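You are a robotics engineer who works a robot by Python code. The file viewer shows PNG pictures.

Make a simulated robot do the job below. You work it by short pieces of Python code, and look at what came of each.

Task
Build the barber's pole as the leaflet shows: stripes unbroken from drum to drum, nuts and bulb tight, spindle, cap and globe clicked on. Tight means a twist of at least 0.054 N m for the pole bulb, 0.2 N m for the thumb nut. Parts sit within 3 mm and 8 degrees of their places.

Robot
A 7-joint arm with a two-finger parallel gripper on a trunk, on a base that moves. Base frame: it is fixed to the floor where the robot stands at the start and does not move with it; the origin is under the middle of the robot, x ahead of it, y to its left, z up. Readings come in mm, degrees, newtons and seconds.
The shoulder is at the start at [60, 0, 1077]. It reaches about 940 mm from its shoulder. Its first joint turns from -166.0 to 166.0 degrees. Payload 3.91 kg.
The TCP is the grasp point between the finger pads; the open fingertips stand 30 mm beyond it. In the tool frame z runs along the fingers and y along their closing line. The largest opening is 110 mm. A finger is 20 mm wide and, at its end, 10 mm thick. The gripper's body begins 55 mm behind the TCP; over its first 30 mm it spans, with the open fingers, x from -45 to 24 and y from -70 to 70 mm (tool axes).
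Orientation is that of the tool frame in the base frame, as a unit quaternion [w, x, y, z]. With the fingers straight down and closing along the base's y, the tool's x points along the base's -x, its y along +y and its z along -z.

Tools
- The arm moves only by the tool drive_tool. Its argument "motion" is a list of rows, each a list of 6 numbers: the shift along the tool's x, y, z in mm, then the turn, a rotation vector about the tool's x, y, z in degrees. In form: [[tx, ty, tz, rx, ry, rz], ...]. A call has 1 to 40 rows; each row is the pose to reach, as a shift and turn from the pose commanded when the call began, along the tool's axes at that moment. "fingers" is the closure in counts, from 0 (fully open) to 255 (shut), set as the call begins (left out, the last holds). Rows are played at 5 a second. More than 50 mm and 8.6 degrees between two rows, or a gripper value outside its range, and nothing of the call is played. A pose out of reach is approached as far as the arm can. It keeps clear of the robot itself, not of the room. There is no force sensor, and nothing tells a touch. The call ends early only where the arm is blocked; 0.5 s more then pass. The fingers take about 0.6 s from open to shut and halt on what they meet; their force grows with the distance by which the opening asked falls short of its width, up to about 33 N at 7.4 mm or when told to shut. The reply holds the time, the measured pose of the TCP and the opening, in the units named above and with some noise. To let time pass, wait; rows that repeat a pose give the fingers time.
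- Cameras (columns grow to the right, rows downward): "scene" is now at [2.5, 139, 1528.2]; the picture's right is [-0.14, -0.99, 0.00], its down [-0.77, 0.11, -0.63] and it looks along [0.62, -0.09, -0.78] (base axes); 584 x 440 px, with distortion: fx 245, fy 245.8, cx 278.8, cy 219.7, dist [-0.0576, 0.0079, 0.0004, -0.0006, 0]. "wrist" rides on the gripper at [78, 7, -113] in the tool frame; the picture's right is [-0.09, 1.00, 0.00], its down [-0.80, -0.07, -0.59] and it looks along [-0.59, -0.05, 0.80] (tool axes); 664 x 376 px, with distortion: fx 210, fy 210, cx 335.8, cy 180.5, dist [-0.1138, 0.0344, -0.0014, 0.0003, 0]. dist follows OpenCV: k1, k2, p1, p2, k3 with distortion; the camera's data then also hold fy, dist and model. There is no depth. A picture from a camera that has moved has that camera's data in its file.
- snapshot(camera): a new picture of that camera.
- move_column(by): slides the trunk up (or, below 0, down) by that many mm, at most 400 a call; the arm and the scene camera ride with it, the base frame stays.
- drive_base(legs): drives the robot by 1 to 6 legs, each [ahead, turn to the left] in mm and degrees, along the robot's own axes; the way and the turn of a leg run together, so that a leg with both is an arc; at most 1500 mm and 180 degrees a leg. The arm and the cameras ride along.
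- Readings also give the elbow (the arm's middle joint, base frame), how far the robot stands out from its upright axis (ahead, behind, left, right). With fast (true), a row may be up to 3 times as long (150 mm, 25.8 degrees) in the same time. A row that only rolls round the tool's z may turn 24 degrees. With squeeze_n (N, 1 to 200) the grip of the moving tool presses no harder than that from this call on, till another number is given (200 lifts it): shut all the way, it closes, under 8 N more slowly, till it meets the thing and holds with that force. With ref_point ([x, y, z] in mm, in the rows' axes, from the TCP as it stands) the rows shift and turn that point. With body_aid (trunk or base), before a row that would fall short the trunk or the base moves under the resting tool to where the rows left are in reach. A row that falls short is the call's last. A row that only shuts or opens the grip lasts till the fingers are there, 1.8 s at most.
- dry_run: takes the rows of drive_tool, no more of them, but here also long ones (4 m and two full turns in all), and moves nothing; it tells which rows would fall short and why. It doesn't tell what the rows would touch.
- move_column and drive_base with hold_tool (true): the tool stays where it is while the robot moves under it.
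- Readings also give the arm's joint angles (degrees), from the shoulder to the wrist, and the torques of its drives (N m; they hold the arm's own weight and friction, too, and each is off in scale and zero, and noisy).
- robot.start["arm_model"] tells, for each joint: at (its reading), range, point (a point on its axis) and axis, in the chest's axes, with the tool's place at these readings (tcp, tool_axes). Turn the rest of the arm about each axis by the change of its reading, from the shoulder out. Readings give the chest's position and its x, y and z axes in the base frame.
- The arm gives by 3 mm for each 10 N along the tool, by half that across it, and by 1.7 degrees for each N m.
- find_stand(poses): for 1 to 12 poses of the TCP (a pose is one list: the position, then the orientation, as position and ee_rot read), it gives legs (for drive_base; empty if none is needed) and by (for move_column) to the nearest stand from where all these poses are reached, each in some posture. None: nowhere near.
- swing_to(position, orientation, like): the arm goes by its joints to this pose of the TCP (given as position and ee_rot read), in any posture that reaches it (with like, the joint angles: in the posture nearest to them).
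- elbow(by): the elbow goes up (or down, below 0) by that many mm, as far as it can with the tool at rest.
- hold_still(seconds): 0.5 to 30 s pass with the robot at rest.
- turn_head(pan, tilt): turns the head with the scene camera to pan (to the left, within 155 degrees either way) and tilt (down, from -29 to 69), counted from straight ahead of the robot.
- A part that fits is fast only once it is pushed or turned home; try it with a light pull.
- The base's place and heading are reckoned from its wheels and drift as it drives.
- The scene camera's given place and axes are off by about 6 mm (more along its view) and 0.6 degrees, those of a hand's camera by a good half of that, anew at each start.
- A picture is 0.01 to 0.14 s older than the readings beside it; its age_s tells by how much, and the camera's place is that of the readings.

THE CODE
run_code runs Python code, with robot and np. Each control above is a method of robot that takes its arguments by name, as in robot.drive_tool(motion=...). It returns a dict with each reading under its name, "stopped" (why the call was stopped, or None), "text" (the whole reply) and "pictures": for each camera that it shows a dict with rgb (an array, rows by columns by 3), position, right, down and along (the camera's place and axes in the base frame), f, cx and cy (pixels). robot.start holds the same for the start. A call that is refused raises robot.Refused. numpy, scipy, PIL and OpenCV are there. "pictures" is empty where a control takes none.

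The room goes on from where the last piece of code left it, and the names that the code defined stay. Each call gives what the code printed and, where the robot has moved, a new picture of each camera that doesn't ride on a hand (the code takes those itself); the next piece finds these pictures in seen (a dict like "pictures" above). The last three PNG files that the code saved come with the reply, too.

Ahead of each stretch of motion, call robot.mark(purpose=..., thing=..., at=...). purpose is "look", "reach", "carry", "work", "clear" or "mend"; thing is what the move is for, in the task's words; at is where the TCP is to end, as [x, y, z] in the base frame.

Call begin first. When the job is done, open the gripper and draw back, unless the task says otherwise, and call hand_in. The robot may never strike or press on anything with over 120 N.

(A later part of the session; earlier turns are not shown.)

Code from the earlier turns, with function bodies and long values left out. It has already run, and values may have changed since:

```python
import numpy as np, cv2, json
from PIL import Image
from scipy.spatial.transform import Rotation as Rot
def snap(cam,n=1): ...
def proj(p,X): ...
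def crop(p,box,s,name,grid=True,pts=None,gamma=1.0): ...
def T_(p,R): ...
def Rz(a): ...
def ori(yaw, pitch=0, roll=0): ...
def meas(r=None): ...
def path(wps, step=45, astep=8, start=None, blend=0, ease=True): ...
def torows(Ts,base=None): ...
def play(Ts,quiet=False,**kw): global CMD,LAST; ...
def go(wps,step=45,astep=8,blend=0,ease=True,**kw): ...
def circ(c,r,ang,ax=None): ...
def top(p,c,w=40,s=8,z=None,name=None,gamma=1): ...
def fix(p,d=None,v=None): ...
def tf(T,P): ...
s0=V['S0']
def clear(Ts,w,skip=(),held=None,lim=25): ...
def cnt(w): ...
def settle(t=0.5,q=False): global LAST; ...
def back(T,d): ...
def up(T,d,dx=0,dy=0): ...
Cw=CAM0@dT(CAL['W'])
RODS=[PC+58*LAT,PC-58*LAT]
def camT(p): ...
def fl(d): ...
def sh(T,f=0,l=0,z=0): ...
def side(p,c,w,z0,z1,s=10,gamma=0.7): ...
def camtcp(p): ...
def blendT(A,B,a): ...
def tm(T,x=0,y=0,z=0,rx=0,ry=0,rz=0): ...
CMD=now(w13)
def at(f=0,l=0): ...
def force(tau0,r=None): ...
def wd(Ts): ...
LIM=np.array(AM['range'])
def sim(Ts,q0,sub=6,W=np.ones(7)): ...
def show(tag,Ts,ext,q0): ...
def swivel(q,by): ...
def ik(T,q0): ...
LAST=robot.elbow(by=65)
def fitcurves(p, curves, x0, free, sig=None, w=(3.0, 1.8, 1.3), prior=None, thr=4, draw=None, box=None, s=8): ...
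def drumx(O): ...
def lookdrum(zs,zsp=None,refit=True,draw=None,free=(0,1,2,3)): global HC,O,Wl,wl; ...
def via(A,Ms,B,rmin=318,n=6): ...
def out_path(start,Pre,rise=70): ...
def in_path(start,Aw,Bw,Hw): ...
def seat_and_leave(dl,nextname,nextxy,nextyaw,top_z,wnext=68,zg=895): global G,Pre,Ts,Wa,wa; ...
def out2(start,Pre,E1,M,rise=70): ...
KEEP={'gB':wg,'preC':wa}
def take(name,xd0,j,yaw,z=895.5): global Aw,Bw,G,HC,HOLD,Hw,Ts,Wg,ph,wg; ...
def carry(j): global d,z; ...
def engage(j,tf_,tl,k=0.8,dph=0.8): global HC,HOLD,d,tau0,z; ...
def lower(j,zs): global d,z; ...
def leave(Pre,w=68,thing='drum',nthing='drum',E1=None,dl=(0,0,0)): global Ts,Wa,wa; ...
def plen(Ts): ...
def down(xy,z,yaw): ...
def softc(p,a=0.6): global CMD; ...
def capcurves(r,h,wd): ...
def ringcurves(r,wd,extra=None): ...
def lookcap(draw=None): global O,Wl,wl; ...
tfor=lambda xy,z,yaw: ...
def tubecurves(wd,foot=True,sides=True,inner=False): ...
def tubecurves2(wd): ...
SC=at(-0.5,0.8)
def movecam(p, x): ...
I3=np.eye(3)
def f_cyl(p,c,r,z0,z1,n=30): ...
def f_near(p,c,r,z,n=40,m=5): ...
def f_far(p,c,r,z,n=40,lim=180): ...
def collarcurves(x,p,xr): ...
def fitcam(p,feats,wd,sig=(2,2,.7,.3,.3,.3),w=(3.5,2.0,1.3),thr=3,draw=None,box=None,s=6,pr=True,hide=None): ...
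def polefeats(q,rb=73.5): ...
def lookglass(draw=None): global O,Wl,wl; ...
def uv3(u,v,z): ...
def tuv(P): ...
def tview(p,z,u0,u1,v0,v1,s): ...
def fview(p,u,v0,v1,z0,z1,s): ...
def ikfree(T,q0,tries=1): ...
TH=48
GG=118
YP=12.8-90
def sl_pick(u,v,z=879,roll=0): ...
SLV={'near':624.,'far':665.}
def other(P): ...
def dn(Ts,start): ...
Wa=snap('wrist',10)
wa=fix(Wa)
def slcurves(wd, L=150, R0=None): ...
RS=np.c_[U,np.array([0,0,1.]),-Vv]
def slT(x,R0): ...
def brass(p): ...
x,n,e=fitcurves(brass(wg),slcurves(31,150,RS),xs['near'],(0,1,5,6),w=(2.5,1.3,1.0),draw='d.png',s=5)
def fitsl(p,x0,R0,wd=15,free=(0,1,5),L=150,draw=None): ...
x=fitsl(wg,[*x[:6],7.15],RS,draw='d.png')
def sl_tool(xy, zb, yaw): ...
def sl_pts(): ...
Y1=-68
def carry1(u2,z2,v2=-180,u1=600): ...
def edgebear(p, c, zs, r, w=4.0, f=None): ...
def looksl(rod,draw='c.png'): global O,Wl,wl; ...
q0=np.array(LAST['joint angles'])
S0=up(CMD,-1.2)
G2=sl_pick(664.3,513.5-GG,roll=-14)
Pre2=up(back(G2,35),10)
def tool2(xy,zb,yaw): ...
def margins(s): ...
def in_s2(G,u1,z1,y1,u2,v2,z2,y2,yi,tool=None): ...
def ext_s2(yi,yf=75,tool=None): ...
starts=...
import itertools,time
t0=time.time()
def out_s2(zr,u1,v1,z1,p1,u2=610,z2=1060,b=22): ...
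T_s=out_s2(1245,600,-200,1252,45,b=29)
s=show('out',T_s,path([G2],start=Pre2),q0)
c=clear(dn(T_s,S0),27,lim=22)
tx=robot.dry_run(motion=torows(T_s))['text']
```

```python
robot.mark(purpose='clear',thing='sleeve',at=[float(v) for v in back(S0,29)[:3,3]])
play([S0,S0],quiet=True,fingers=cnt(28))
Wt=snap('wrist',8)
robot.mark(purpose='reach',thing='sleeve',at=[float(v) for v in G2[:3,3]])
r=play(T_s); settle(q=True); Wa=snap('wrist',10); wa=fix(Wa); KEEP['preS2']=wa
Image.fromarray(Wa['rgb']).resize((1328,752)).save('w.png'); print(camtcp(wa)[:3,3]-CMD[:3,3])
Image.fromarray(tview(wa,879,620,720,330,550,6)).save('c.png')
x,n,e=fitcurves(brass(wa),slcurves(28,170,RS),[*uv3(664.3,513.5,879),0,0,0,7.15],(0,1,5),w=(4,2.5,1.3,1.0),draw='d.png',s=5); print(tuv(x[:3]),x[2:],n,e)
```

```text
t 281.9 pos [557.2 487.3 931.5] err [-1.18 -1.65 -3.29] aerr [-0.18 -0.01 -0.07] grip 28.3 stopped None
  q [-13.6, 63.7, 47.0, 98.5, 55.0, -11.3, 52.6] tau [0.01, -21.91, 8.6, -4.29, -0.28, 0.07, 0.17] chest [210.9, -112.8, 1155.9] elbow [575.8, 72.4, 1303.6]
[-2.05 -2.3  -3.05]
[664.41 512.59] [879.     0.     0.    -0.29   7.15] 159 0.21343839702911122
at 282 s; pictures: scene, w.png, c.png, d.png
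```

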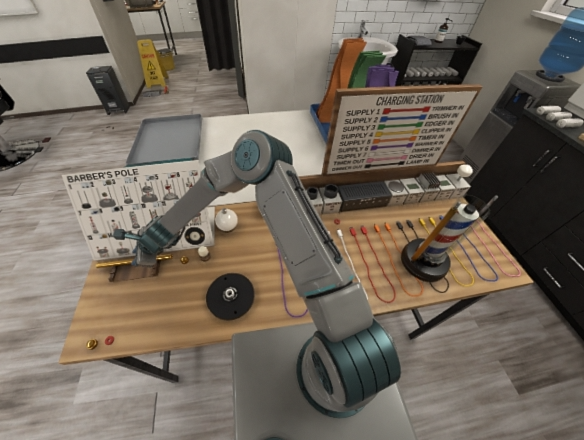

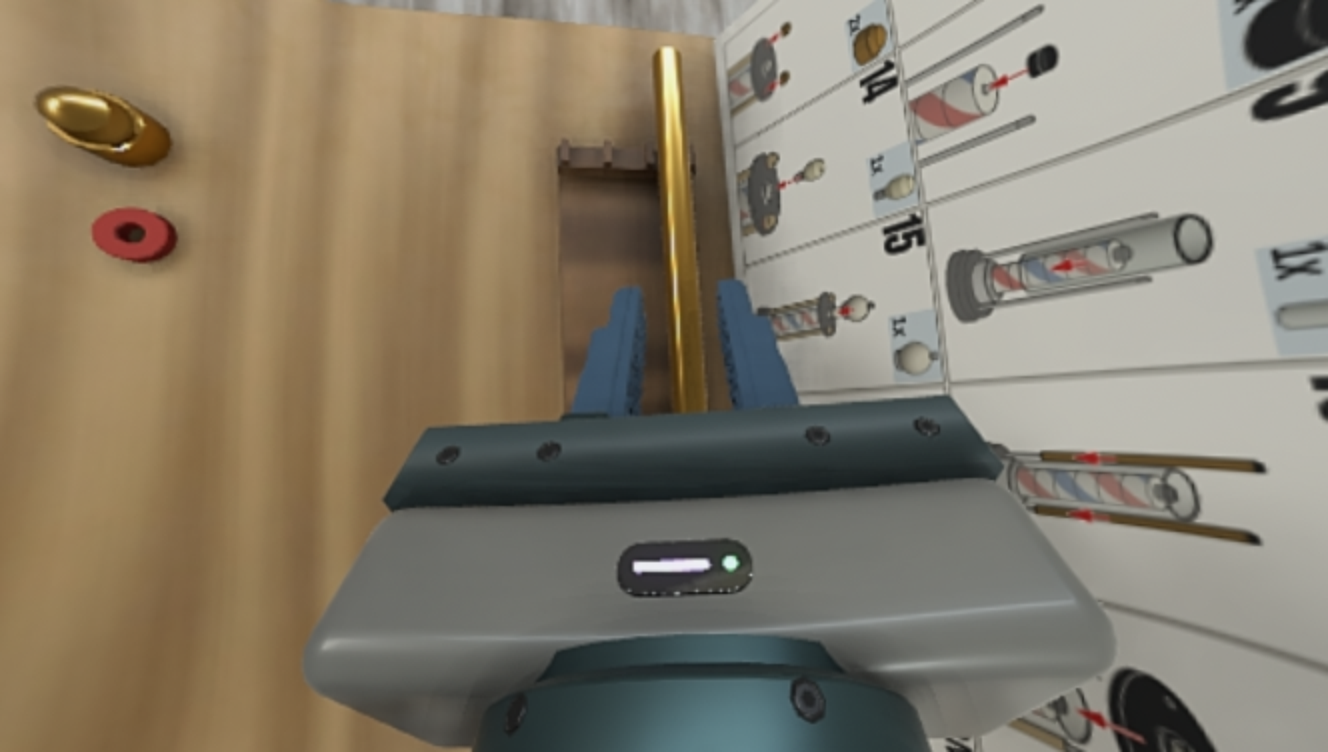

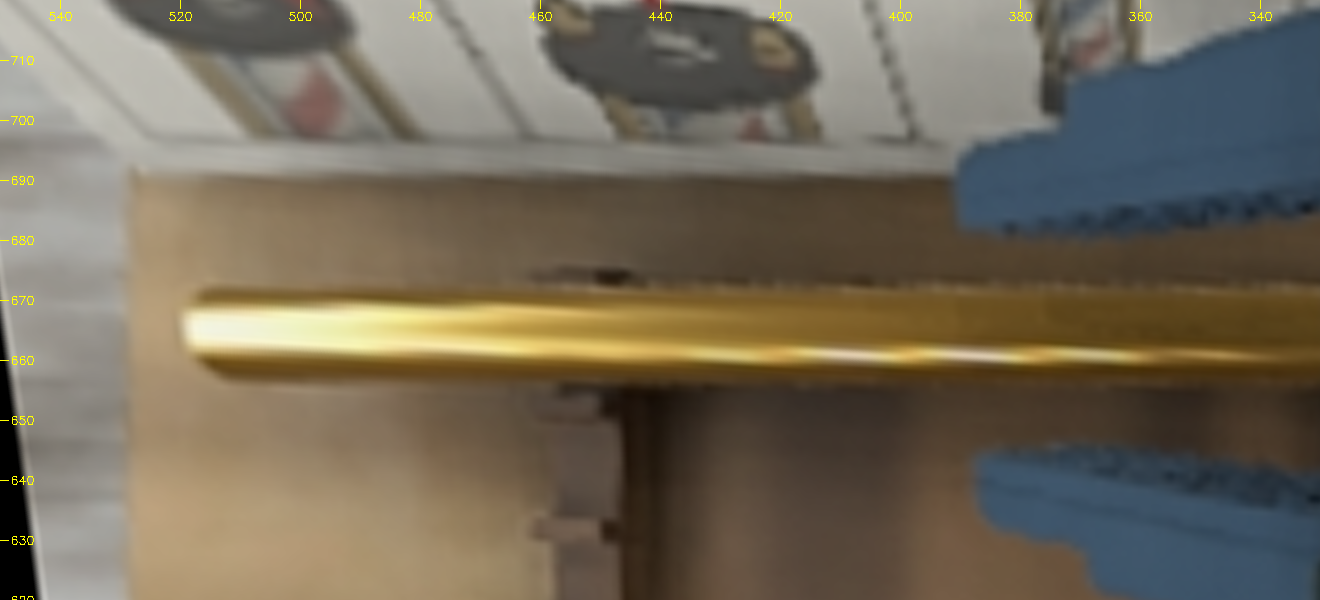

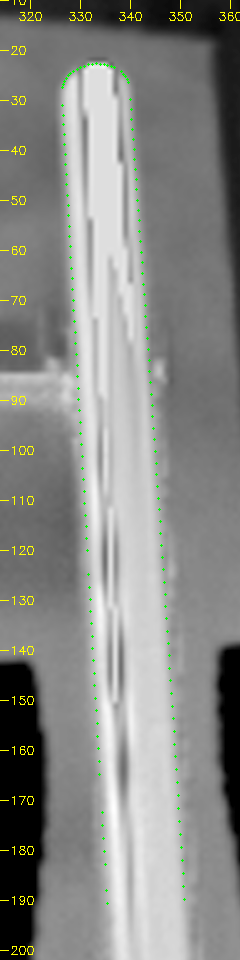

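```python
softc(wa,0.55); Z0=28.3
G2=sl_pick(664.4,512.9-GG,z=879,roll=-11)
clear(path([up(back(G2,12),8),G2],step=6),25,skip=('sl_far',),lim=22)
robot.mark(purpose='reach',thing='sleeve',at=[float(v) for v in G2[:3,3]])
r=go([up(back(G2,12),8),G2],step=16,fingers=cnt(25)); 
Wg=snap('wrist',10); wg=fix(Wg); print(camtcp(wg)[:3,3]-G2[:3,3])
x=fitsl(wg,x,RS,wd=25,draw='d.png'); print(tuv(x[:3]),x[2:])
```

```text
clear 9 {('finger', 'table'): (7.6, 8), ('body', 'leaflet'): (16.9, 8), ('finger', 'leaflet'): (19.2, 8)}
t 283.7 pos [558.6 512.7 900. ] err [-2.02 -0.3   0.36] aerr [ 0.24 -0.02  0.03] grip 24.9 stopped None
  q [-19.5, 66.7, 41.0, 91.0, 59.3, -5.2, 51.9] tau [0.13, -23.69, 8.03, -4.61, -0.21, 0.14, 0.13] chest [210.9, -112.8, 1155.9] elbow [563.3, 105.5, 1282.6]
[-1.39 -0.33  1.96]
foot in tool [ 86.01   1.59 109.79] axis [-0.7394, -0.0024, -0.6732] crosses x=0 at [ 0.    1.31 31.48] 160 0.2
[664.98 513.45] [879.     0.     0.    -0.14   7.15]
at 284 s; pictures: scene, d.png
```

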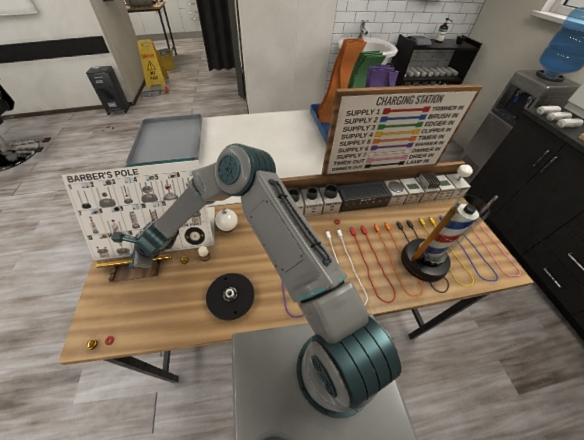

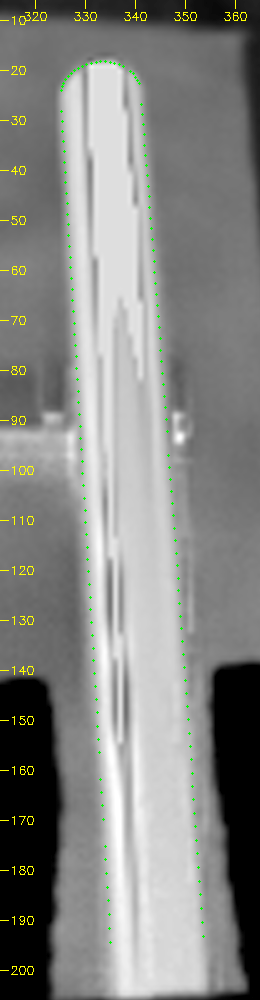

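```python
softc(wg,0.5)
nn=np.array([-np.cos(np.radians(TH)),0,np.sin(np.radians(TH))])*2.0
T1=tm(CMD,nn[0],1.1,nn[2])
play([T1],quiet=True)
play([T1]*2,fingers=255,squeeze_n=200,quiet=True); settle()
Wg=snap('wrist',10); wg=fix(Wg); KEEP['gS2']=wg
x=fitsl(wg,x,RS,draw='d.png'); print(tuv(x[:3]),x[2:])
HC=np.linalg.inv(camT(wg))@slT(x,RS); HOLD=Cw@HC; print(np.round(HOLD,3))
print('by TCP reading', (np.linalg.inv(meas())@slT(x,RS))[:3,3])
```

```text
t 285.5 pos [561.5 513.3 898. ] err [ 0.16  0.14 -0.87] aerr [ 0.1  -0.03 -0.  ] grip 15.6 stopped None
  q [-19.6, 66.9, 40.6, 90.5, 59.3, -4.9, 51.8] tau [0.23, -23.68, 7.59, -5.18, -0.14, 0.22, 0.08] chest [210.8, -112.7, 1155.9] elbow [563.1, 107.6, 1277.4]
foot in tool [ 87.6    0.06 106.53] axis [-0.7397, -0.0045, -0.6729] crosses x=0 at [ 0.   -0.47 26.84] 114 0.11
[664.02 511.74] [879.     0.     0.    -0.32   7.15]
[[ -0.13   0.66  -0.74  87.6 ]
 [  0.98   0.19  -0.     0.06]
 [  0.14  -0.73  -0.67 106.53]
 [  0.     0.     0.     1.  ]]
by TCP reading [ 87.58  -1.04 105.39]
at 286 s; pictures: scene, d.png
```

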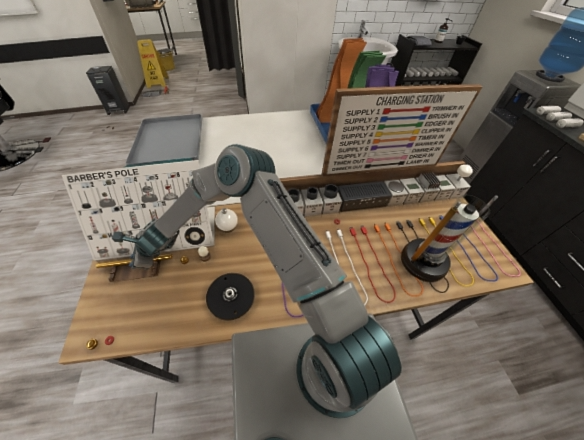

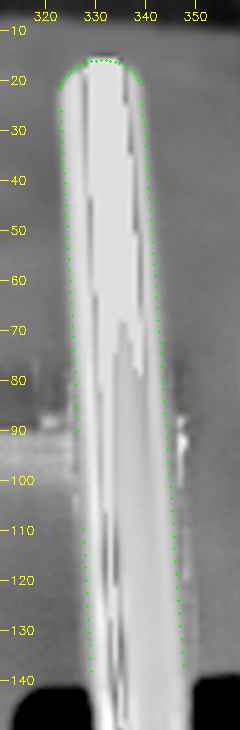

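```python
HC[:3,3]*=1+0.8/np.linalg.norm(HC[:3,3]); HOLD=Cw@HC
zax=HOLD[:3,2]; xax=np.array([0,1.,0])-zax[1]*zax; xax/=np.linalg.norm(xax); HOLD[:3,:3]=np.c_[xax,np.cross(zax,xax),zax]; HC=np.linalg.inv(Cw)@HOLD; print(np.round(HOLD,3))
softc(wg,0.4); SLV.pop('far',None); q0=np.array(LAST['joint angles'])
for a in [(620,1040,-60,660,-250,1200,-30),(680,1060,-77,740,-250,1200,-50),(600,1040,-40,700,-200,1180,0),(620,1040,-30,720,-150,1120,0),(640,1060,-50,760,-200,1190,-10)]:
  for yi,yf in ((55,76),(55,81)):
    T_s=in_s2(CMD,*a,yi,tool=sl_tool); E2=ext_s2(yi,yf,tool=sl_tool); s=sim(T_s+E2,q0,sub=4)
    print(a,yi,yf,'L %.0f'%plen(T_s),'at rod',np.round(s[len(T_s)-1,:7]).astype(int),'end',np.round(s[-1,:10]).astype(int),'err %.1f'%s[len(T_s):,-1].max(),'step',np.abs(np.diff(s[:,:7],axis=0)).max().round(),'j6',s[:,5].max().round())
```

```text
[[ -0.     0.67  -0.74  87.63]
 [  1.     0.    -0.     0.05]
 [ -0.    -0.74  -0.67 107.33]
 [  0.     0.     0.     1.  ]]
(620, 1040, -60, 660, -250, 1200, -30) 55 76 L 1174 at rod [-82 -73 -64  48 -42 110 -67] end [ -82  -84  -99   57  -34   99 -104  328 -476 1191] err 0.4 step 22.0 j6 114.0
(620, 1040, -60, 660, -250, 1200, -30) 55 81 L 1174 at rod [-82 -73 -64  48 -42 110 -67] end [ -86  -79 -112   53  -24  101 -114  355 -467 1218] err 1.1 step 22.0 j6 115.0
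(680, 1060, -77, 740, -250, 1200, -50) 55 76 L 1213 at rod [-80 -68 -76  48 -31 106 -71] end [ -82  -84  -99   57  -34   99 -104  328 -476 1192] err 0.1 step 23.0 j6 115.0
(680, 1060, -77, 740, -250, 1200, -50) 55 81 L 1213 at rod [-80 -68 -76  48 -31 106 -71] end [ -86  -79 -111   53  -25  101 -114  354 -468 1217] err 0.9 step 23.0 j6 115.0
(600, 1040, -40, 700, -200, 1180, 0) 55 76 L 1198 at rod [-80 -58 -98  48 -12 103 -81] end [ -82  -80 -106   57  -27   97 -108  332 -473 1211] err 0.1 step 23.0 j6 110.0
(600, 1040, -40, 700, -200, 1180, 0) 55 81 L 1198 at rod [-80 -58 -98  48 -12 103 -81] end [ -86  -79 -111   53  -25  101 -114  354 -468 1217] err 0.7 step 23.0 j6 115.0
(620, 1040, -30, 720, -150, 1120, 0) 55 76 L 1202 at rod [  67   42  -18   48   55  115 -113] end [  69   61   -6   57   35  100 -144  456 -398 1306] err 0.2 step 39.0 j6 115.0
(620, 1040, -30, 720, -150, 1120, 0) 55 81 L 1202 at rod [  67   42  -18   48   55  115 -113] end [  79   65   20   53   15   99 -136  420 -426 1287] err 0.6 step 39.0 j6 115.0
(640, 1060, -50, 760, -200, 1190, -10) 55 76 L 1226 at rod [  68   42  -17   48   54  115 -113] end [  68   61   -7   57   36  100 -144  458 -397 1306] err 0.2 step 25.0 j6 115.0
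(640, 1060, -50, 760, -200, 1190, -10) 55 81 L 1226 at rod [  68   42  -17   48   54  115 -113] end [  79   65   21   53   14   99 -135  417 -428 1286] err 0.6 step 25.0 j6 115.0
at 286 s; pictures: none, as the robot has not moved
```

```python
rng=np.random.default_rng(1)
for a in [(640,1060,-50,760,-200,1190,-10),(640,1040,-30,760,-200,1150,0),(640,1040,-20,740,-220,1130,10),(660,1030,-30,750,-280,1150,0),(640,1040,-10,730,-250,1150,15)]:
    T_s=in_s2(CMD,*a,50,tool=sl_tool); E2=ext_s2(50,78,tool=sl_tool); outs=[]
    for k in range(4):
        qq=q0 if k==0 else swivel(q0,(-25,25,50)[k-1])[0]
        s=sim(T_s+E2,qq,sub=3); outs.append((int(s[-1,0]),int(s[:,1].min()),round(s[len(T_s):,-1].max(),1)))
        if k==0: s0=s
    print(a,'L %.0f'%plen(T_s),outs,'step',np.abs(np.diff(s0[:,:7],axis=0)).max().round()); clear(dn(T_s,CMD),16,held=sl_pts(),lim=22)
print(np.round(s0[:len(T_s)]).astype(int))
```

```text
(640, 1060, -50, 760, -200, 1190, -10) L 1225 [(70, -3, np.float64(0.7)), (81, 39, np.float64(537.2)), (97, 25, np.float64(1.1)), (97, 25, np.float64(1.1))] step 23.0
clear 106 {('finger', 'table'): (19.2, 0), ('held', 'rod2'): (16.4, 105)}
(640, 1040, -30, 760, -200, 1150, 0) L 1225 [(70, 0, np.float64(0.7)), (83, 43, np.float64(563.4)), (97, 32, np.float64(1.1)), (97, 32, np.float64(1.1))] step 24.0
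clear 108 {('finger', 'table'): (19.2, 0), ('held', 'tube'): (21.5, 95), ('held', 'rod2'): (16.4, 107)}
(640, 1040, -20, 740, -220, 1130, 10) L 1216 [(71, 2, np.float64(0.1)), (77, 48, np.float64(502.7)), (97, 38, np.float64(1.1)), (97, 38, np.float64(1.1))] step 21.0
clear 110 {('finger', 'table'): (19.2, 0), ('held', 'tube'): (16.8, 97), ('held', 'rod2'): (16.4, 109)}
(660, 1030, -30, 750, -280, 1150, 0) L 1224 [(71, 3, np.float64(0.8)), (73, 45, np.float64(611.5)), (97, 35, np.float64(1.2)), (97, 35, np.float64(1.2))] step 22.0
clear 108 {('finger', 'table'): (19.2, 0), ('held', 'tube'): (16.8, 95), ('held', 'rod2'): (16.4, 107)}
(640, 1040, -10, 730, -250, 1150, 15) L 1212 [(69, 2, np.float64(0.7)), (80, 50, np.float64(510.5)), (97, 42, np.float64(1.2)), (97, 42, np.float64(1.2))] step 22.0
clear 113 {('finger', 'table'): (19.2, 0), ('held', 'tube'): (17.6, 100), ('held', 'rod2'): (16.4, 112)}
[[ -21   63   39   92   61   -4   53  555  107 1301    0]
 [ -25   55   31   95   66    3   55  520  112 1351    1]
 [ -34   48   17   96   61   15   61  478  126 1382    1]
 [ -37   45   10   97   54   22   63  462  125 1397    0]
 [ -38   43    5   97   47   28   63  451  122 1408    0]
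 [ -40   41    2   98   41   33   63  443  118 1418    0]
 [ -41   39   -1   98   35   37   61  436  113 1426    0]
 [ -41   38   -3   99   29   41   59  429  108 1434    0]
 [ -42   36   -5   99   23   45   57  423  102 1442    0]
 [ -43   34   -7  100   18   47   54  416   96 1449    0]
 [ -43   33   -8  101   12   49   50  410   89 1457    0]
 [ -42   29  -10  106    9   46   46  402   68 1473    0]
 [ -40   25  -12  111    6   42   42  395   46 1487    0]
 [ -37   21  -13  115    3   38   37  388   23 1498    0]
 [ -34   18  -15  118    1   34   32  381    2 1507    0]
 [ -30   15  -16  121   -1   30   25  375  -19 1515    0]
 [ -25   13  -16  123    0   26   17  370  -38 1520    0]
 [ -18   11  -15  124    3   22    5  366  -56 1524    0]
 [  -9   10  -11  124   11   19  -10  365  -73 1526    0]
 [   3    9   -6  124   23   17  -30  366  -90 1526    0]
 [  16    8    0  124   38   18  -52  360 -106 1528    0]
 [  23    6    0  124   45   24  -65  344 -115 1531    0]
 [  28    4   -2  123   48   30  -74  330 -119 1533    0]
 [  32    3   -5  122   49   37  -81  322 -123 1534    0]
 [  36    3   -8  119   50   45  -87  319 -128 1535    0]
 [  39    4  -11  115   50   52  -92  321 -136 1534    0]
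 [  43    6  -14  111   50   60  -96  327 -146 1532    0]
 [  47    8  -16  105   50   67 -100  336 -161 1528    0]
 [  51   11  -18   99   50   75 -103  347 -179 1522    0]
 [  55   15  -20   91   51   83 -106  359 -202 1514    0]
 [  59   20  -20   83   53   91 -107  370 -231 1501    0]
 [  64   28  -20   71   54  100 -110  387 -271 1477    1]
 [  66   36  -18   58   54  108 -112  405 -312 1444    1]
 [  67   39  -17   54   54  110 -112  410 -325 1432    0]]
at 286 s; pictures: none, as the robot has not moved
```

```python
Y2=50
T_s=in_s2(CMD,640,1040,-20,740,-220,1135,10,Y2,tool=sl_tool)+[sl_tool(RODS[1],1179.5,Y2)]
ext=[sl_tool(RODS[1],1140,Y2),sl_tool(RODS[1],1055,78),sl_tool(RODS[1],899,78)]
tx=robot.dry_run(motion=torows(T_s+ext))['text']; print(tx,len(T_s)); c=clear(dn(T_s,CMD),16,held=sl_pts(),lim=25)
assert 'every row' in tx and all(v[0]>8 for v in c.values())
robot.mark(purpose='carry',thing='sleeve',at=[float(v) for v in ext[-1][:3,3]])
r=play(T_s,quiet=True); settle(); tau0=LAST['joint torques']
Wl=snap('wrist',12); wl=fix(Wl); O=camT(wl)@HC; print('foot by grip',fl(O[:2,3]-RODS[1]),O[2,3],'tilt',np.degrees(fl(O[:2,2])))
Image.fromarray(Wl['rgb']).resize((1328,752)).save('w.png')
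pts=np.vstack([proj(wl,tf(O,circ([0,0,0],7.5,np.arange(0,360,15))))]+[proj(wl,circ([*c,1171],3.8,np.arange(0,360,30))) for c in RODS]+[proj(wl,circ([*SC,1125.5],27.4,np.arange(0,360,10)))])
crop(Wl,(305,0,425,70),11,'c.png',pts=pts,gamma=0.8);
```

```text
every row is in reach 34
clear 111 {('finger', 'table'): (19.2, 0), ('body', 'leaflet'): (24.3, 0), ('held', 'nut2'): (24.1, 0), ('held', 'table'): (23.2, 0), ('held', 'tube'): (18.1, 98), ('held', 'sl1'): (24.8, 97), ('held', 'rod1'): (23.4, 98), ('held', 'rod2'): (10.2, 110)}
t 293.2 pos [ 638.1 -531.9 1318.2] err [-1.    2.85  1.66] aerr [-0.45  0.37 -0.01] grip 15.6 stopped None
  q [69.7, 37.1, -10.7, 56.1, 49.8, 107.4, -111.2] tau [-0.2, -22.64, 0.46, -8.3, 0.87, 0.21, 0.12] chest [211.4, -113.6, 1156.8] elbow [399.4, -323.5, 1436.0]
foot by grip [-1.66  3.37] 1181.570104610509 tilt [0.52 0.16]
at 293 s; pictures: scene, w.png, c.png
```

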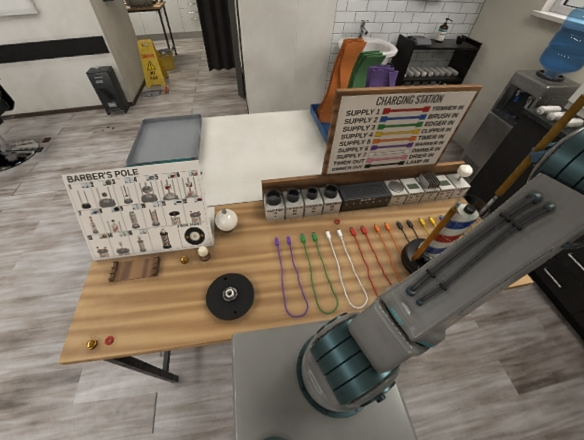

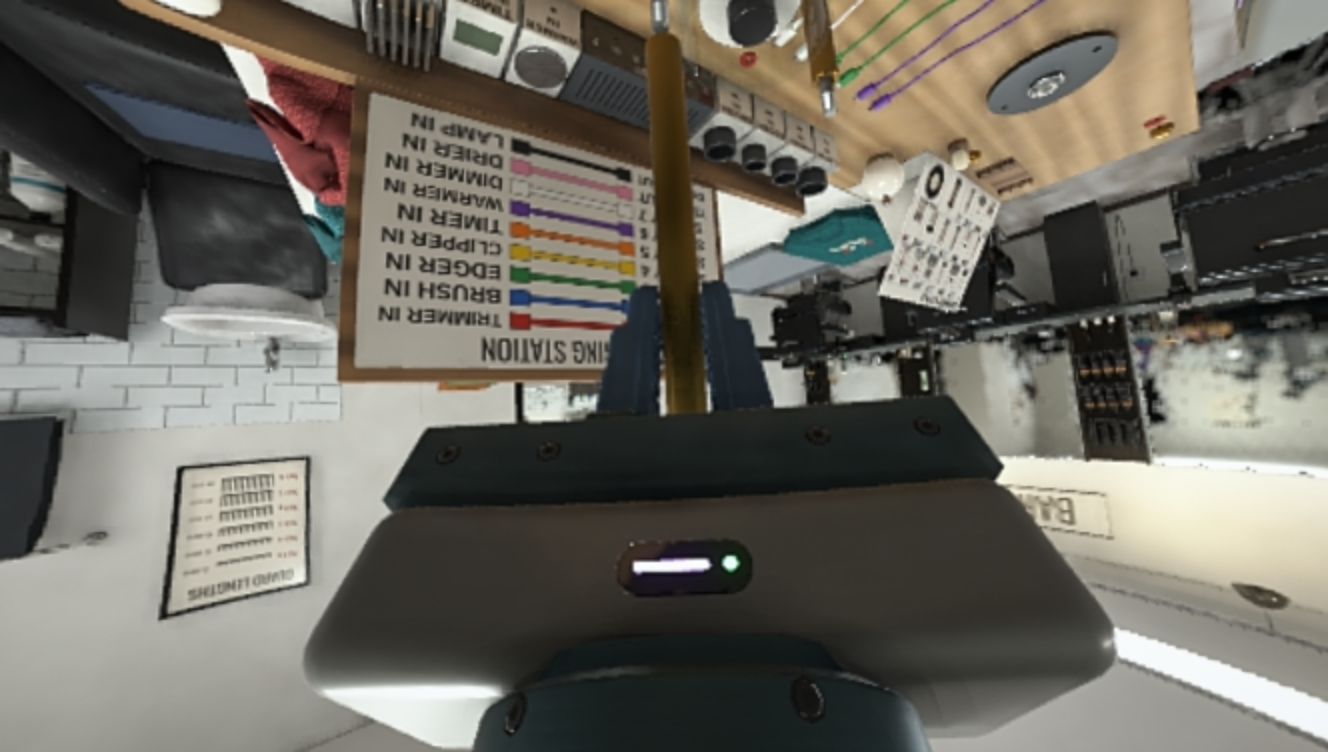

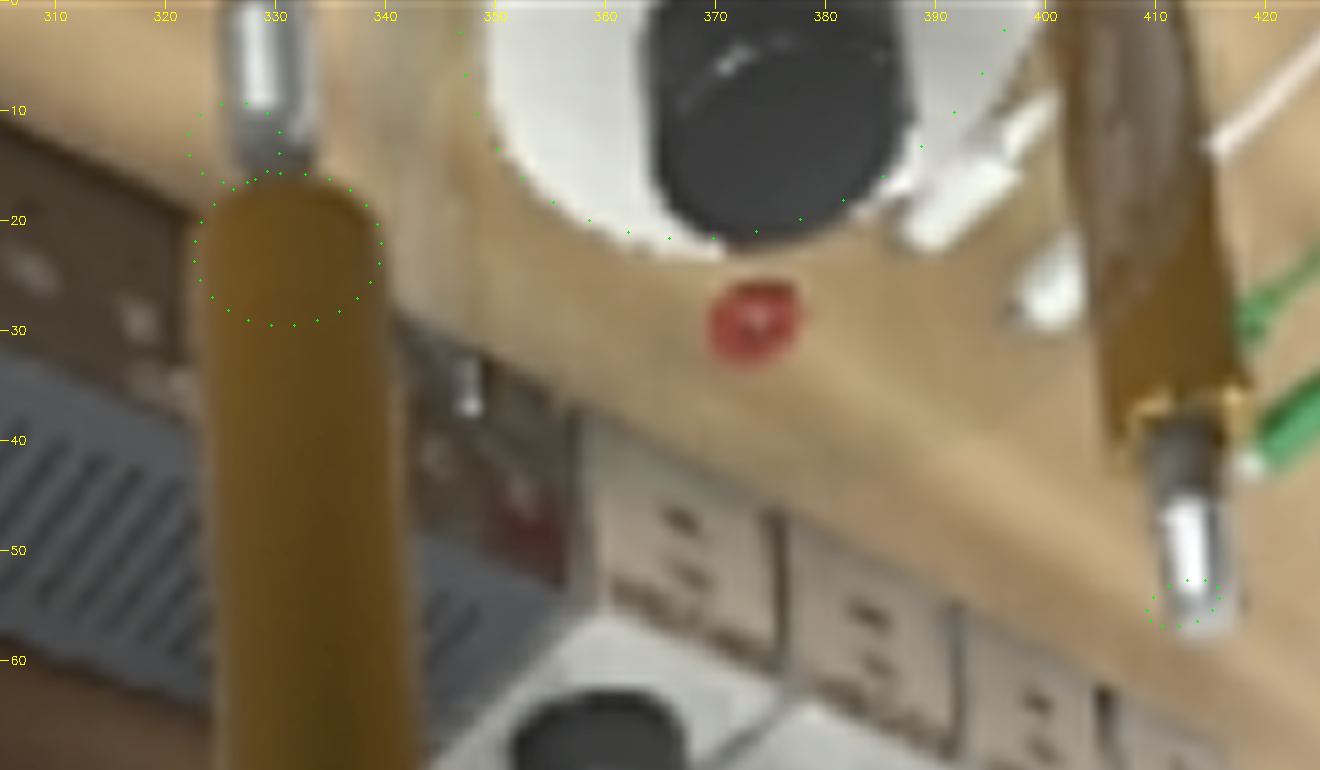

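```python
S=fix(snap('scene',16))
for nm,p,zs,r,w in (('S sleeve',S,np.arange(1190,1225,1.),7.5,5),('S rod',S,np.arange(1150,1168,1.),4,3),('W rod',wl,np.arange(1162,1170,0.5),3.8,5.5),('W sleeve',brass(wl),np.arange(1184,1195,1.),7.5,5),('W sleeve',wl,np.arange(1184,1195,1.),7.5,5)):
    print(nm,edgebear(p,RODS[1],zs,r,w))
Image.fromarray(np.hstack([side(S,RODS[1],22,1130,1230,s=9,gamma=0.6),side(wl,RODS[1],22,1130,1230,s=9,gamma=0.8)])).save('c.png')
```

```text
S sleeve (np.float64(0.24999999999994316), np.float64(17.099999999999937), array([0.75, 0.66]))
S rod (np.float64(-0.4000000000000341), np.float64(8.799999999999969), array([0.75, 0.66]))
W rod (np.float64(1.1999999999999513), np.float64(0.0), array([-0.73,  0.68]))
W sleeve (np.float64(3.9999999999999307), np.float64(14.19999999999995), array([-0.73,  0.68]))
W sleeve (np.float64(3.4999999999999334), np.float64(16.599999999999945), array([-0.73,  0.68]))
at 293 s; pictures: c.png
```

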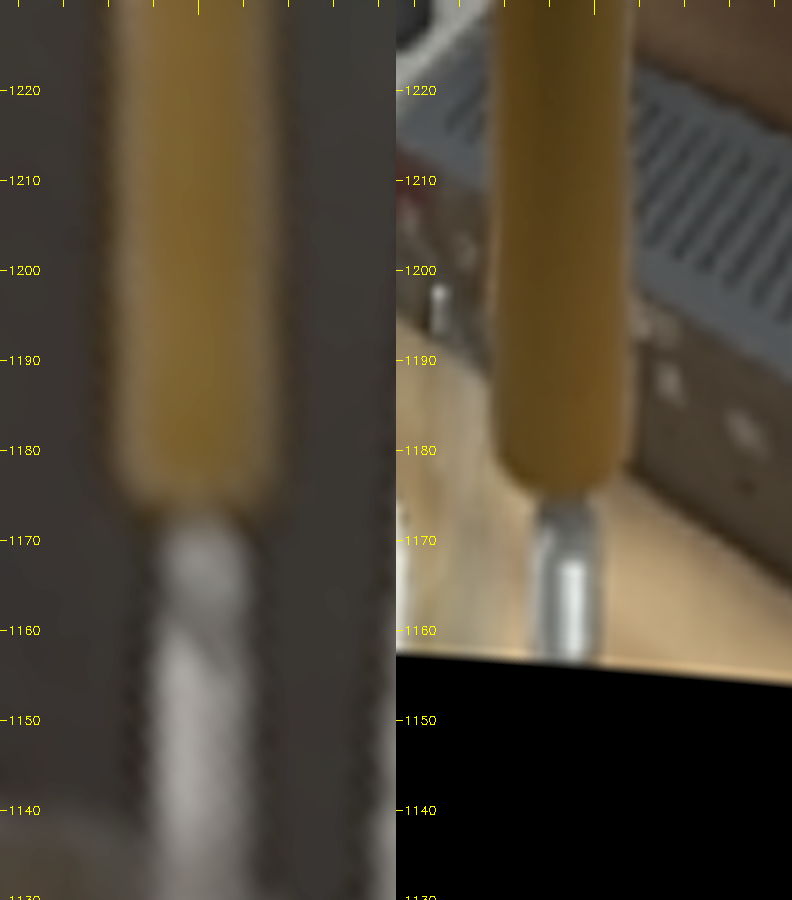

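```python
Rr=T_(O[:3,3],Rot.from_rotvec(0.7*np.cross(O[:3,2],[0,0,1.])).as_matrix())@T_(-O[:3,3],I3)
T1=up(Rr@CMD,-5,0.0,-0.8); T2=up(T1,-10)
r=play([T1]+[blendT(T1,T2,a) for a in (0.3,0.55,0.8,1)],quiet=True); settle()
looksl(RODS[1])
```

```text
t 295.8 pos [ 638.5 -533.2 1303.7] err [0.15 2.84 2.29] aerr [-0.23  0.78  0.14] grip 15.6 stopped None
  q [69.5, 37.4, -10.7, 58.1, 49.4, 105.9, -112.6] tau [-1.8, -22.6, 1.6, -8.36, 1.52, 0.21, 0.01] chest [211.0, -113.7, 1156.8] elbow [401.8, -327.5, 1433.2]
foot by grip [-1.01  2.29] z 1165.82 tilt [ 0.58 -0.03] force [3.12 0.67 0.24]
at 296 s; pictures: scene, c.png
```

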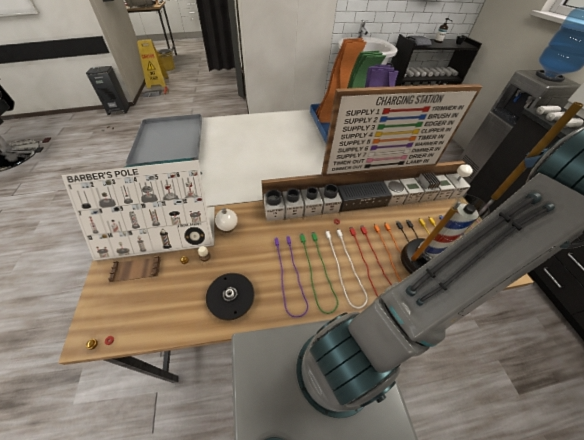

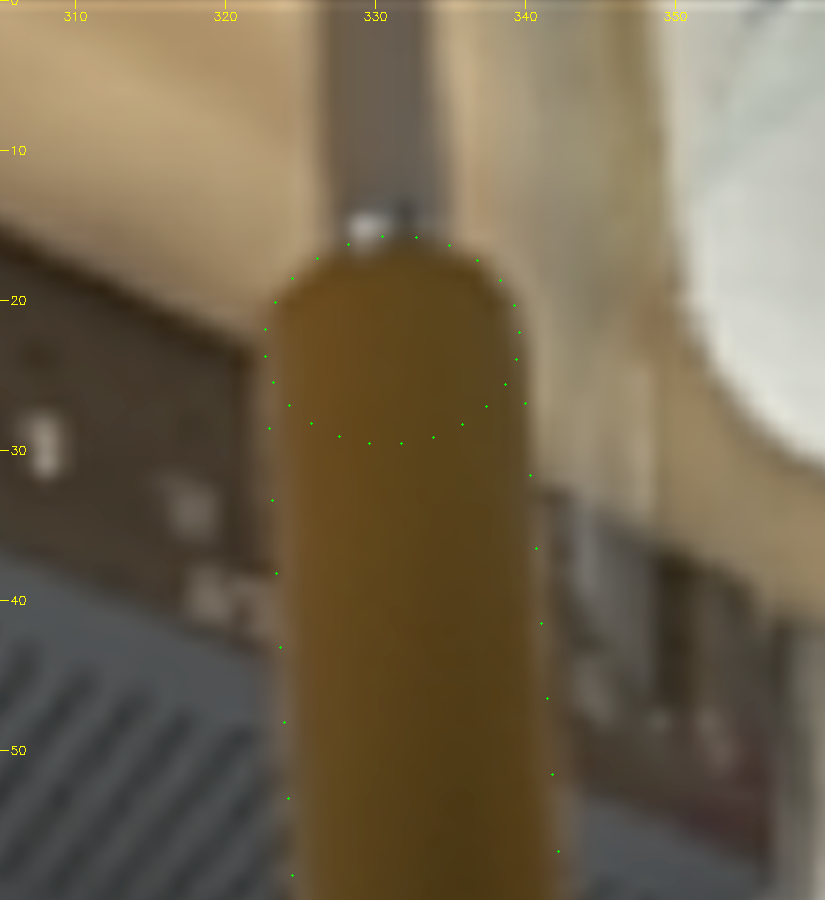

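```python
def about(T,c,a): return T_(np.r_[c[:2],0],Rz(a))@T_(-np.r_[c[:2],0],I3)@T
B0=sh(CMD,-1.3,-0.3,0); cf=(B0@HOLD)[:2,3]
Ts=[up(B0,-3),up(B0,-10),up(B0,-20)]+[up(about(B0,cf,28*a),-20-(1165.8-20-1053)*a) for a in (0.1,0.24,0.39,0.54,0.69,0.83,0.94,1.0)]
s=show('dn',Ts,[up(Ts[-1],-154*k/6) for k in range(1,7)],LAST['joint angles']); print(np.round(s[:,:7].max(0)))
tx=robot.dry_run(motion=torows(Ts+[up(Ts[-1],-154)]))['text']; print(tx); assert 'every row' in tx
r=play(Ts,quiet=True); settle()
looksl(RODS[1]); Image.fromarray(Wl['rgb']).resize((1328,752)).save('w.png')
```

```text
dn L 110 end [  73.   55.    3.   45.   32.  115. -132.] ext [  72.   63.    2.   55.   29.  100. -142.  444. -409. 1298.] j2 38..63 j4max 61 err 0.0
[  73.   63.    3.   61.   50.  115. -114.]
every row is in reach
t 298.9 pos [ 647.1 -539.5 1190.8] err [0.84 2.05 2.19] aerr [-0.09  0.58  0.19] grip 15.7 stopped None
  q [70.6, 54.3, -0.8, 45.2, 34.1, 115.7, -132.6] tau [-1.41, -26.11, 1.9, -8.69, 1.19, -0.76, 0.04] chest [209.5, -114.3, 1157.3] elbow [440.4, -385.2, 1348.5]
foot by grip [-1.19  1.84] z 1053.03 tilt [ 0.3  -0.47] force [ 3.75 -3.69  4.17]
at 299 s; pictures: scene, c.png, w.png
```

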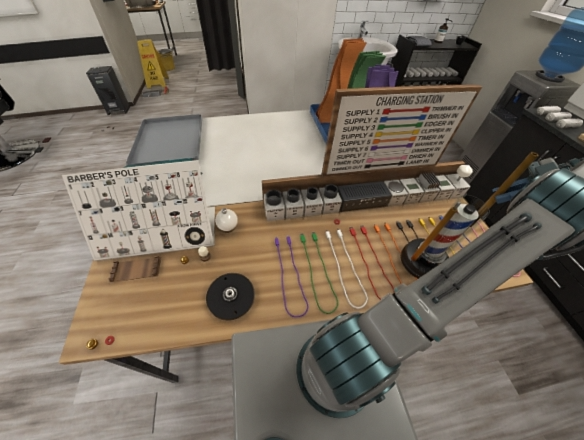

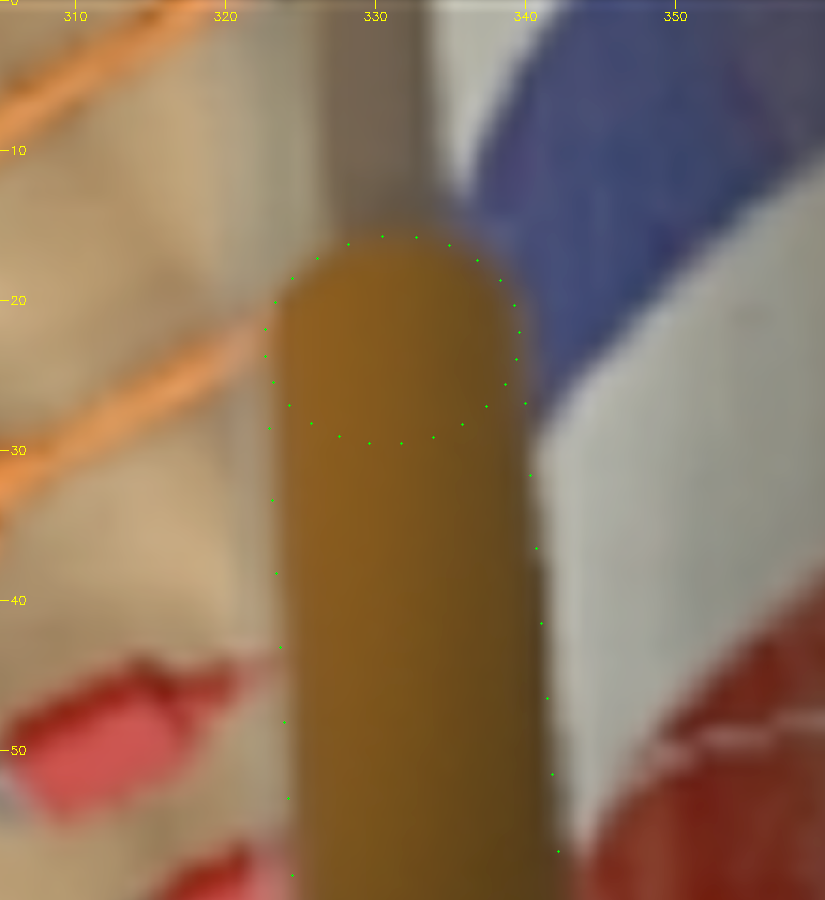

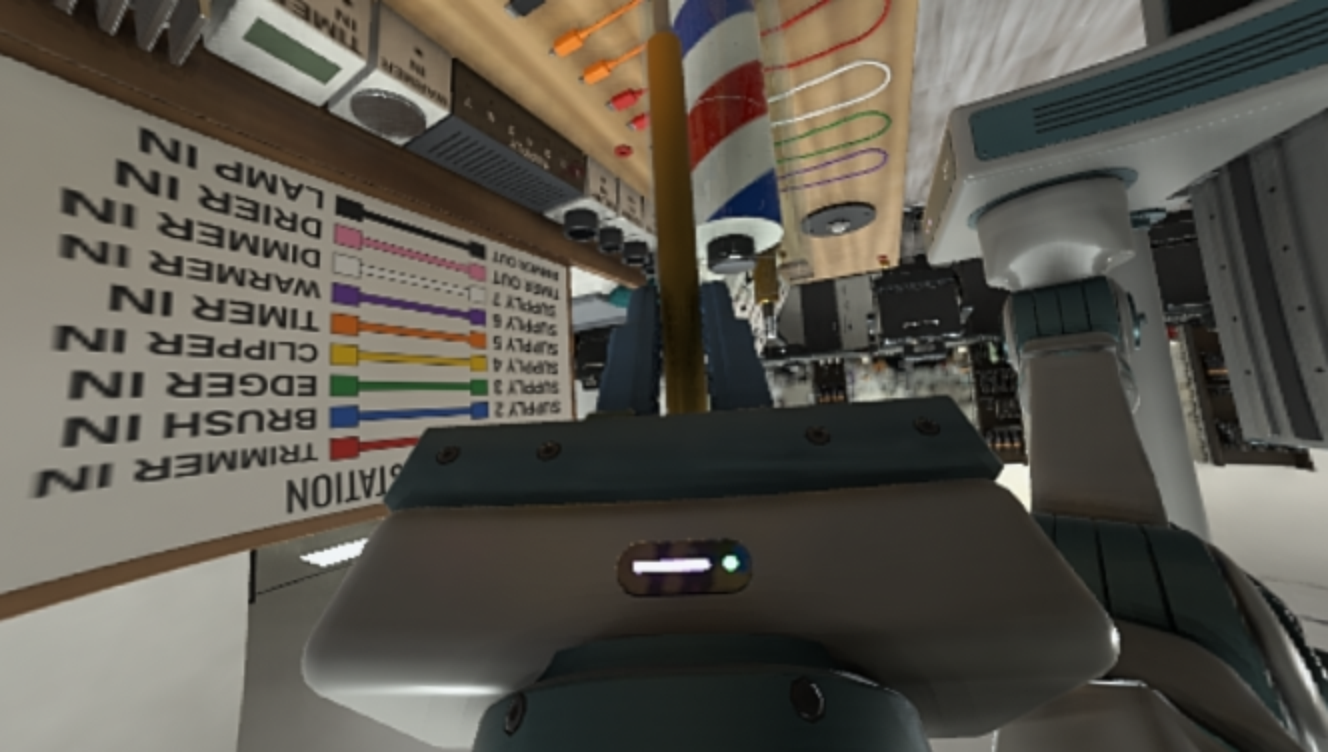

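```python
gp=tf(CMD,[[0,0,27.5]])[0]
B0=T_(gp,Rot.from_rotvec(np.radians([0.25,0.15,0])).as_matrix())@T_(-gp,I3)@CMD
B0=sh(B0,-0.3,-0.2,0); zz=O[2,3]
r=play([up(B0,-d) for d in (5,12,19,26,33)],quiet=True)
M=meas(); print('tracking',M[:3,3]-CMD[:3,3],force(tau0))
assert M[2,3]-CMD[2,3]<4.5
r=play(path([up(B0,900.3-zz)],step=18),quiet=True); settle()
looksl(RODS[1]); Image.fromarray(Wl['rgb']).resize((1328,752)).save('w.png')
```

```text
tracking [0.22 2.61 1.96] [ 3.61 -0.91  3.37]
t 302.8 pos [ 646.9 -538.8 1038.6] err [0.82 3.11 2.79] aerr [-0.26  0.17  0.16] grip 15.7 stopped None
  q [71.0, 61.8, -0.2, 55.6, 30.9, 100.3, -142.7] tau [-0.5, -27.13, 1.58, -8.51, 0.95, -0.26, 0.15] chest [209.8, -114.3, 1157.3] elbow [449.3, -406.1, 1304.9]
foot by grip [-0.03  1.  ] z 901.69 tilt [-0.03 -0.35] force [ 1.22 -2.38  4.9 ]
at 303 s; pictures: scene, c.png, w.png
```

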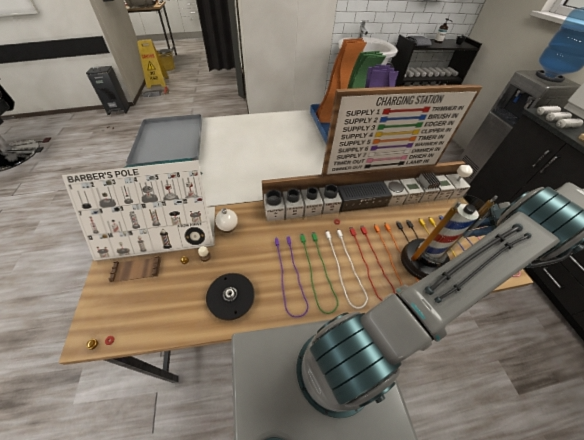

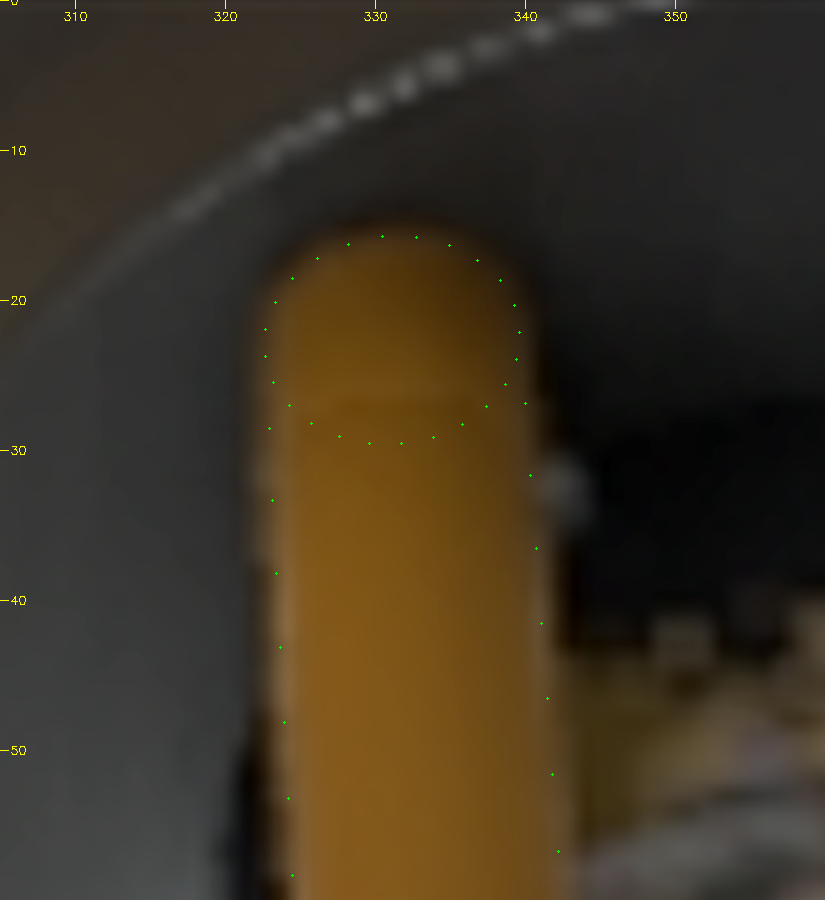

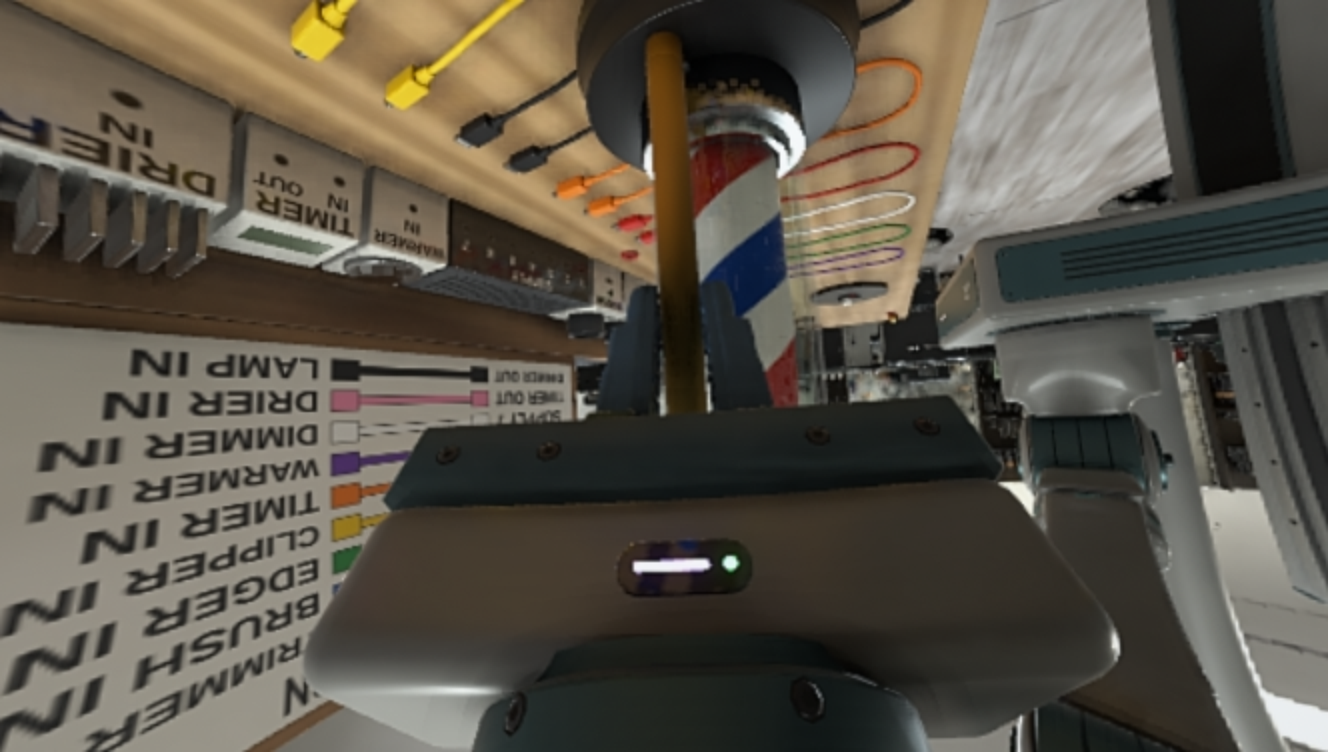

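```python
pc_=np.array([474.,181.])
Image.fromarray(np.hstack([top(KEEP['precap'],[*pc_,869.5],85,4,gamma=0.7),top(KEEP['gcap'],[*pc_,869.5],85,4,gamma=0.7)])).save('c.png')
Image.fromarray(np.vstack([side(KEEP[k],pc_,85,850,900,s=7,gamma=0.7) for k in ('gdC','preC','gB')])).save('d.png')
Image.fromarray(np.hstack([side(KEEP[k],pc_,30,860,905,s=11,gamma=0.8) for k in ('gcap','precap')])).save('s.png')
```

```text
at 303 s; pictures: c.png, d.png, s.png
```

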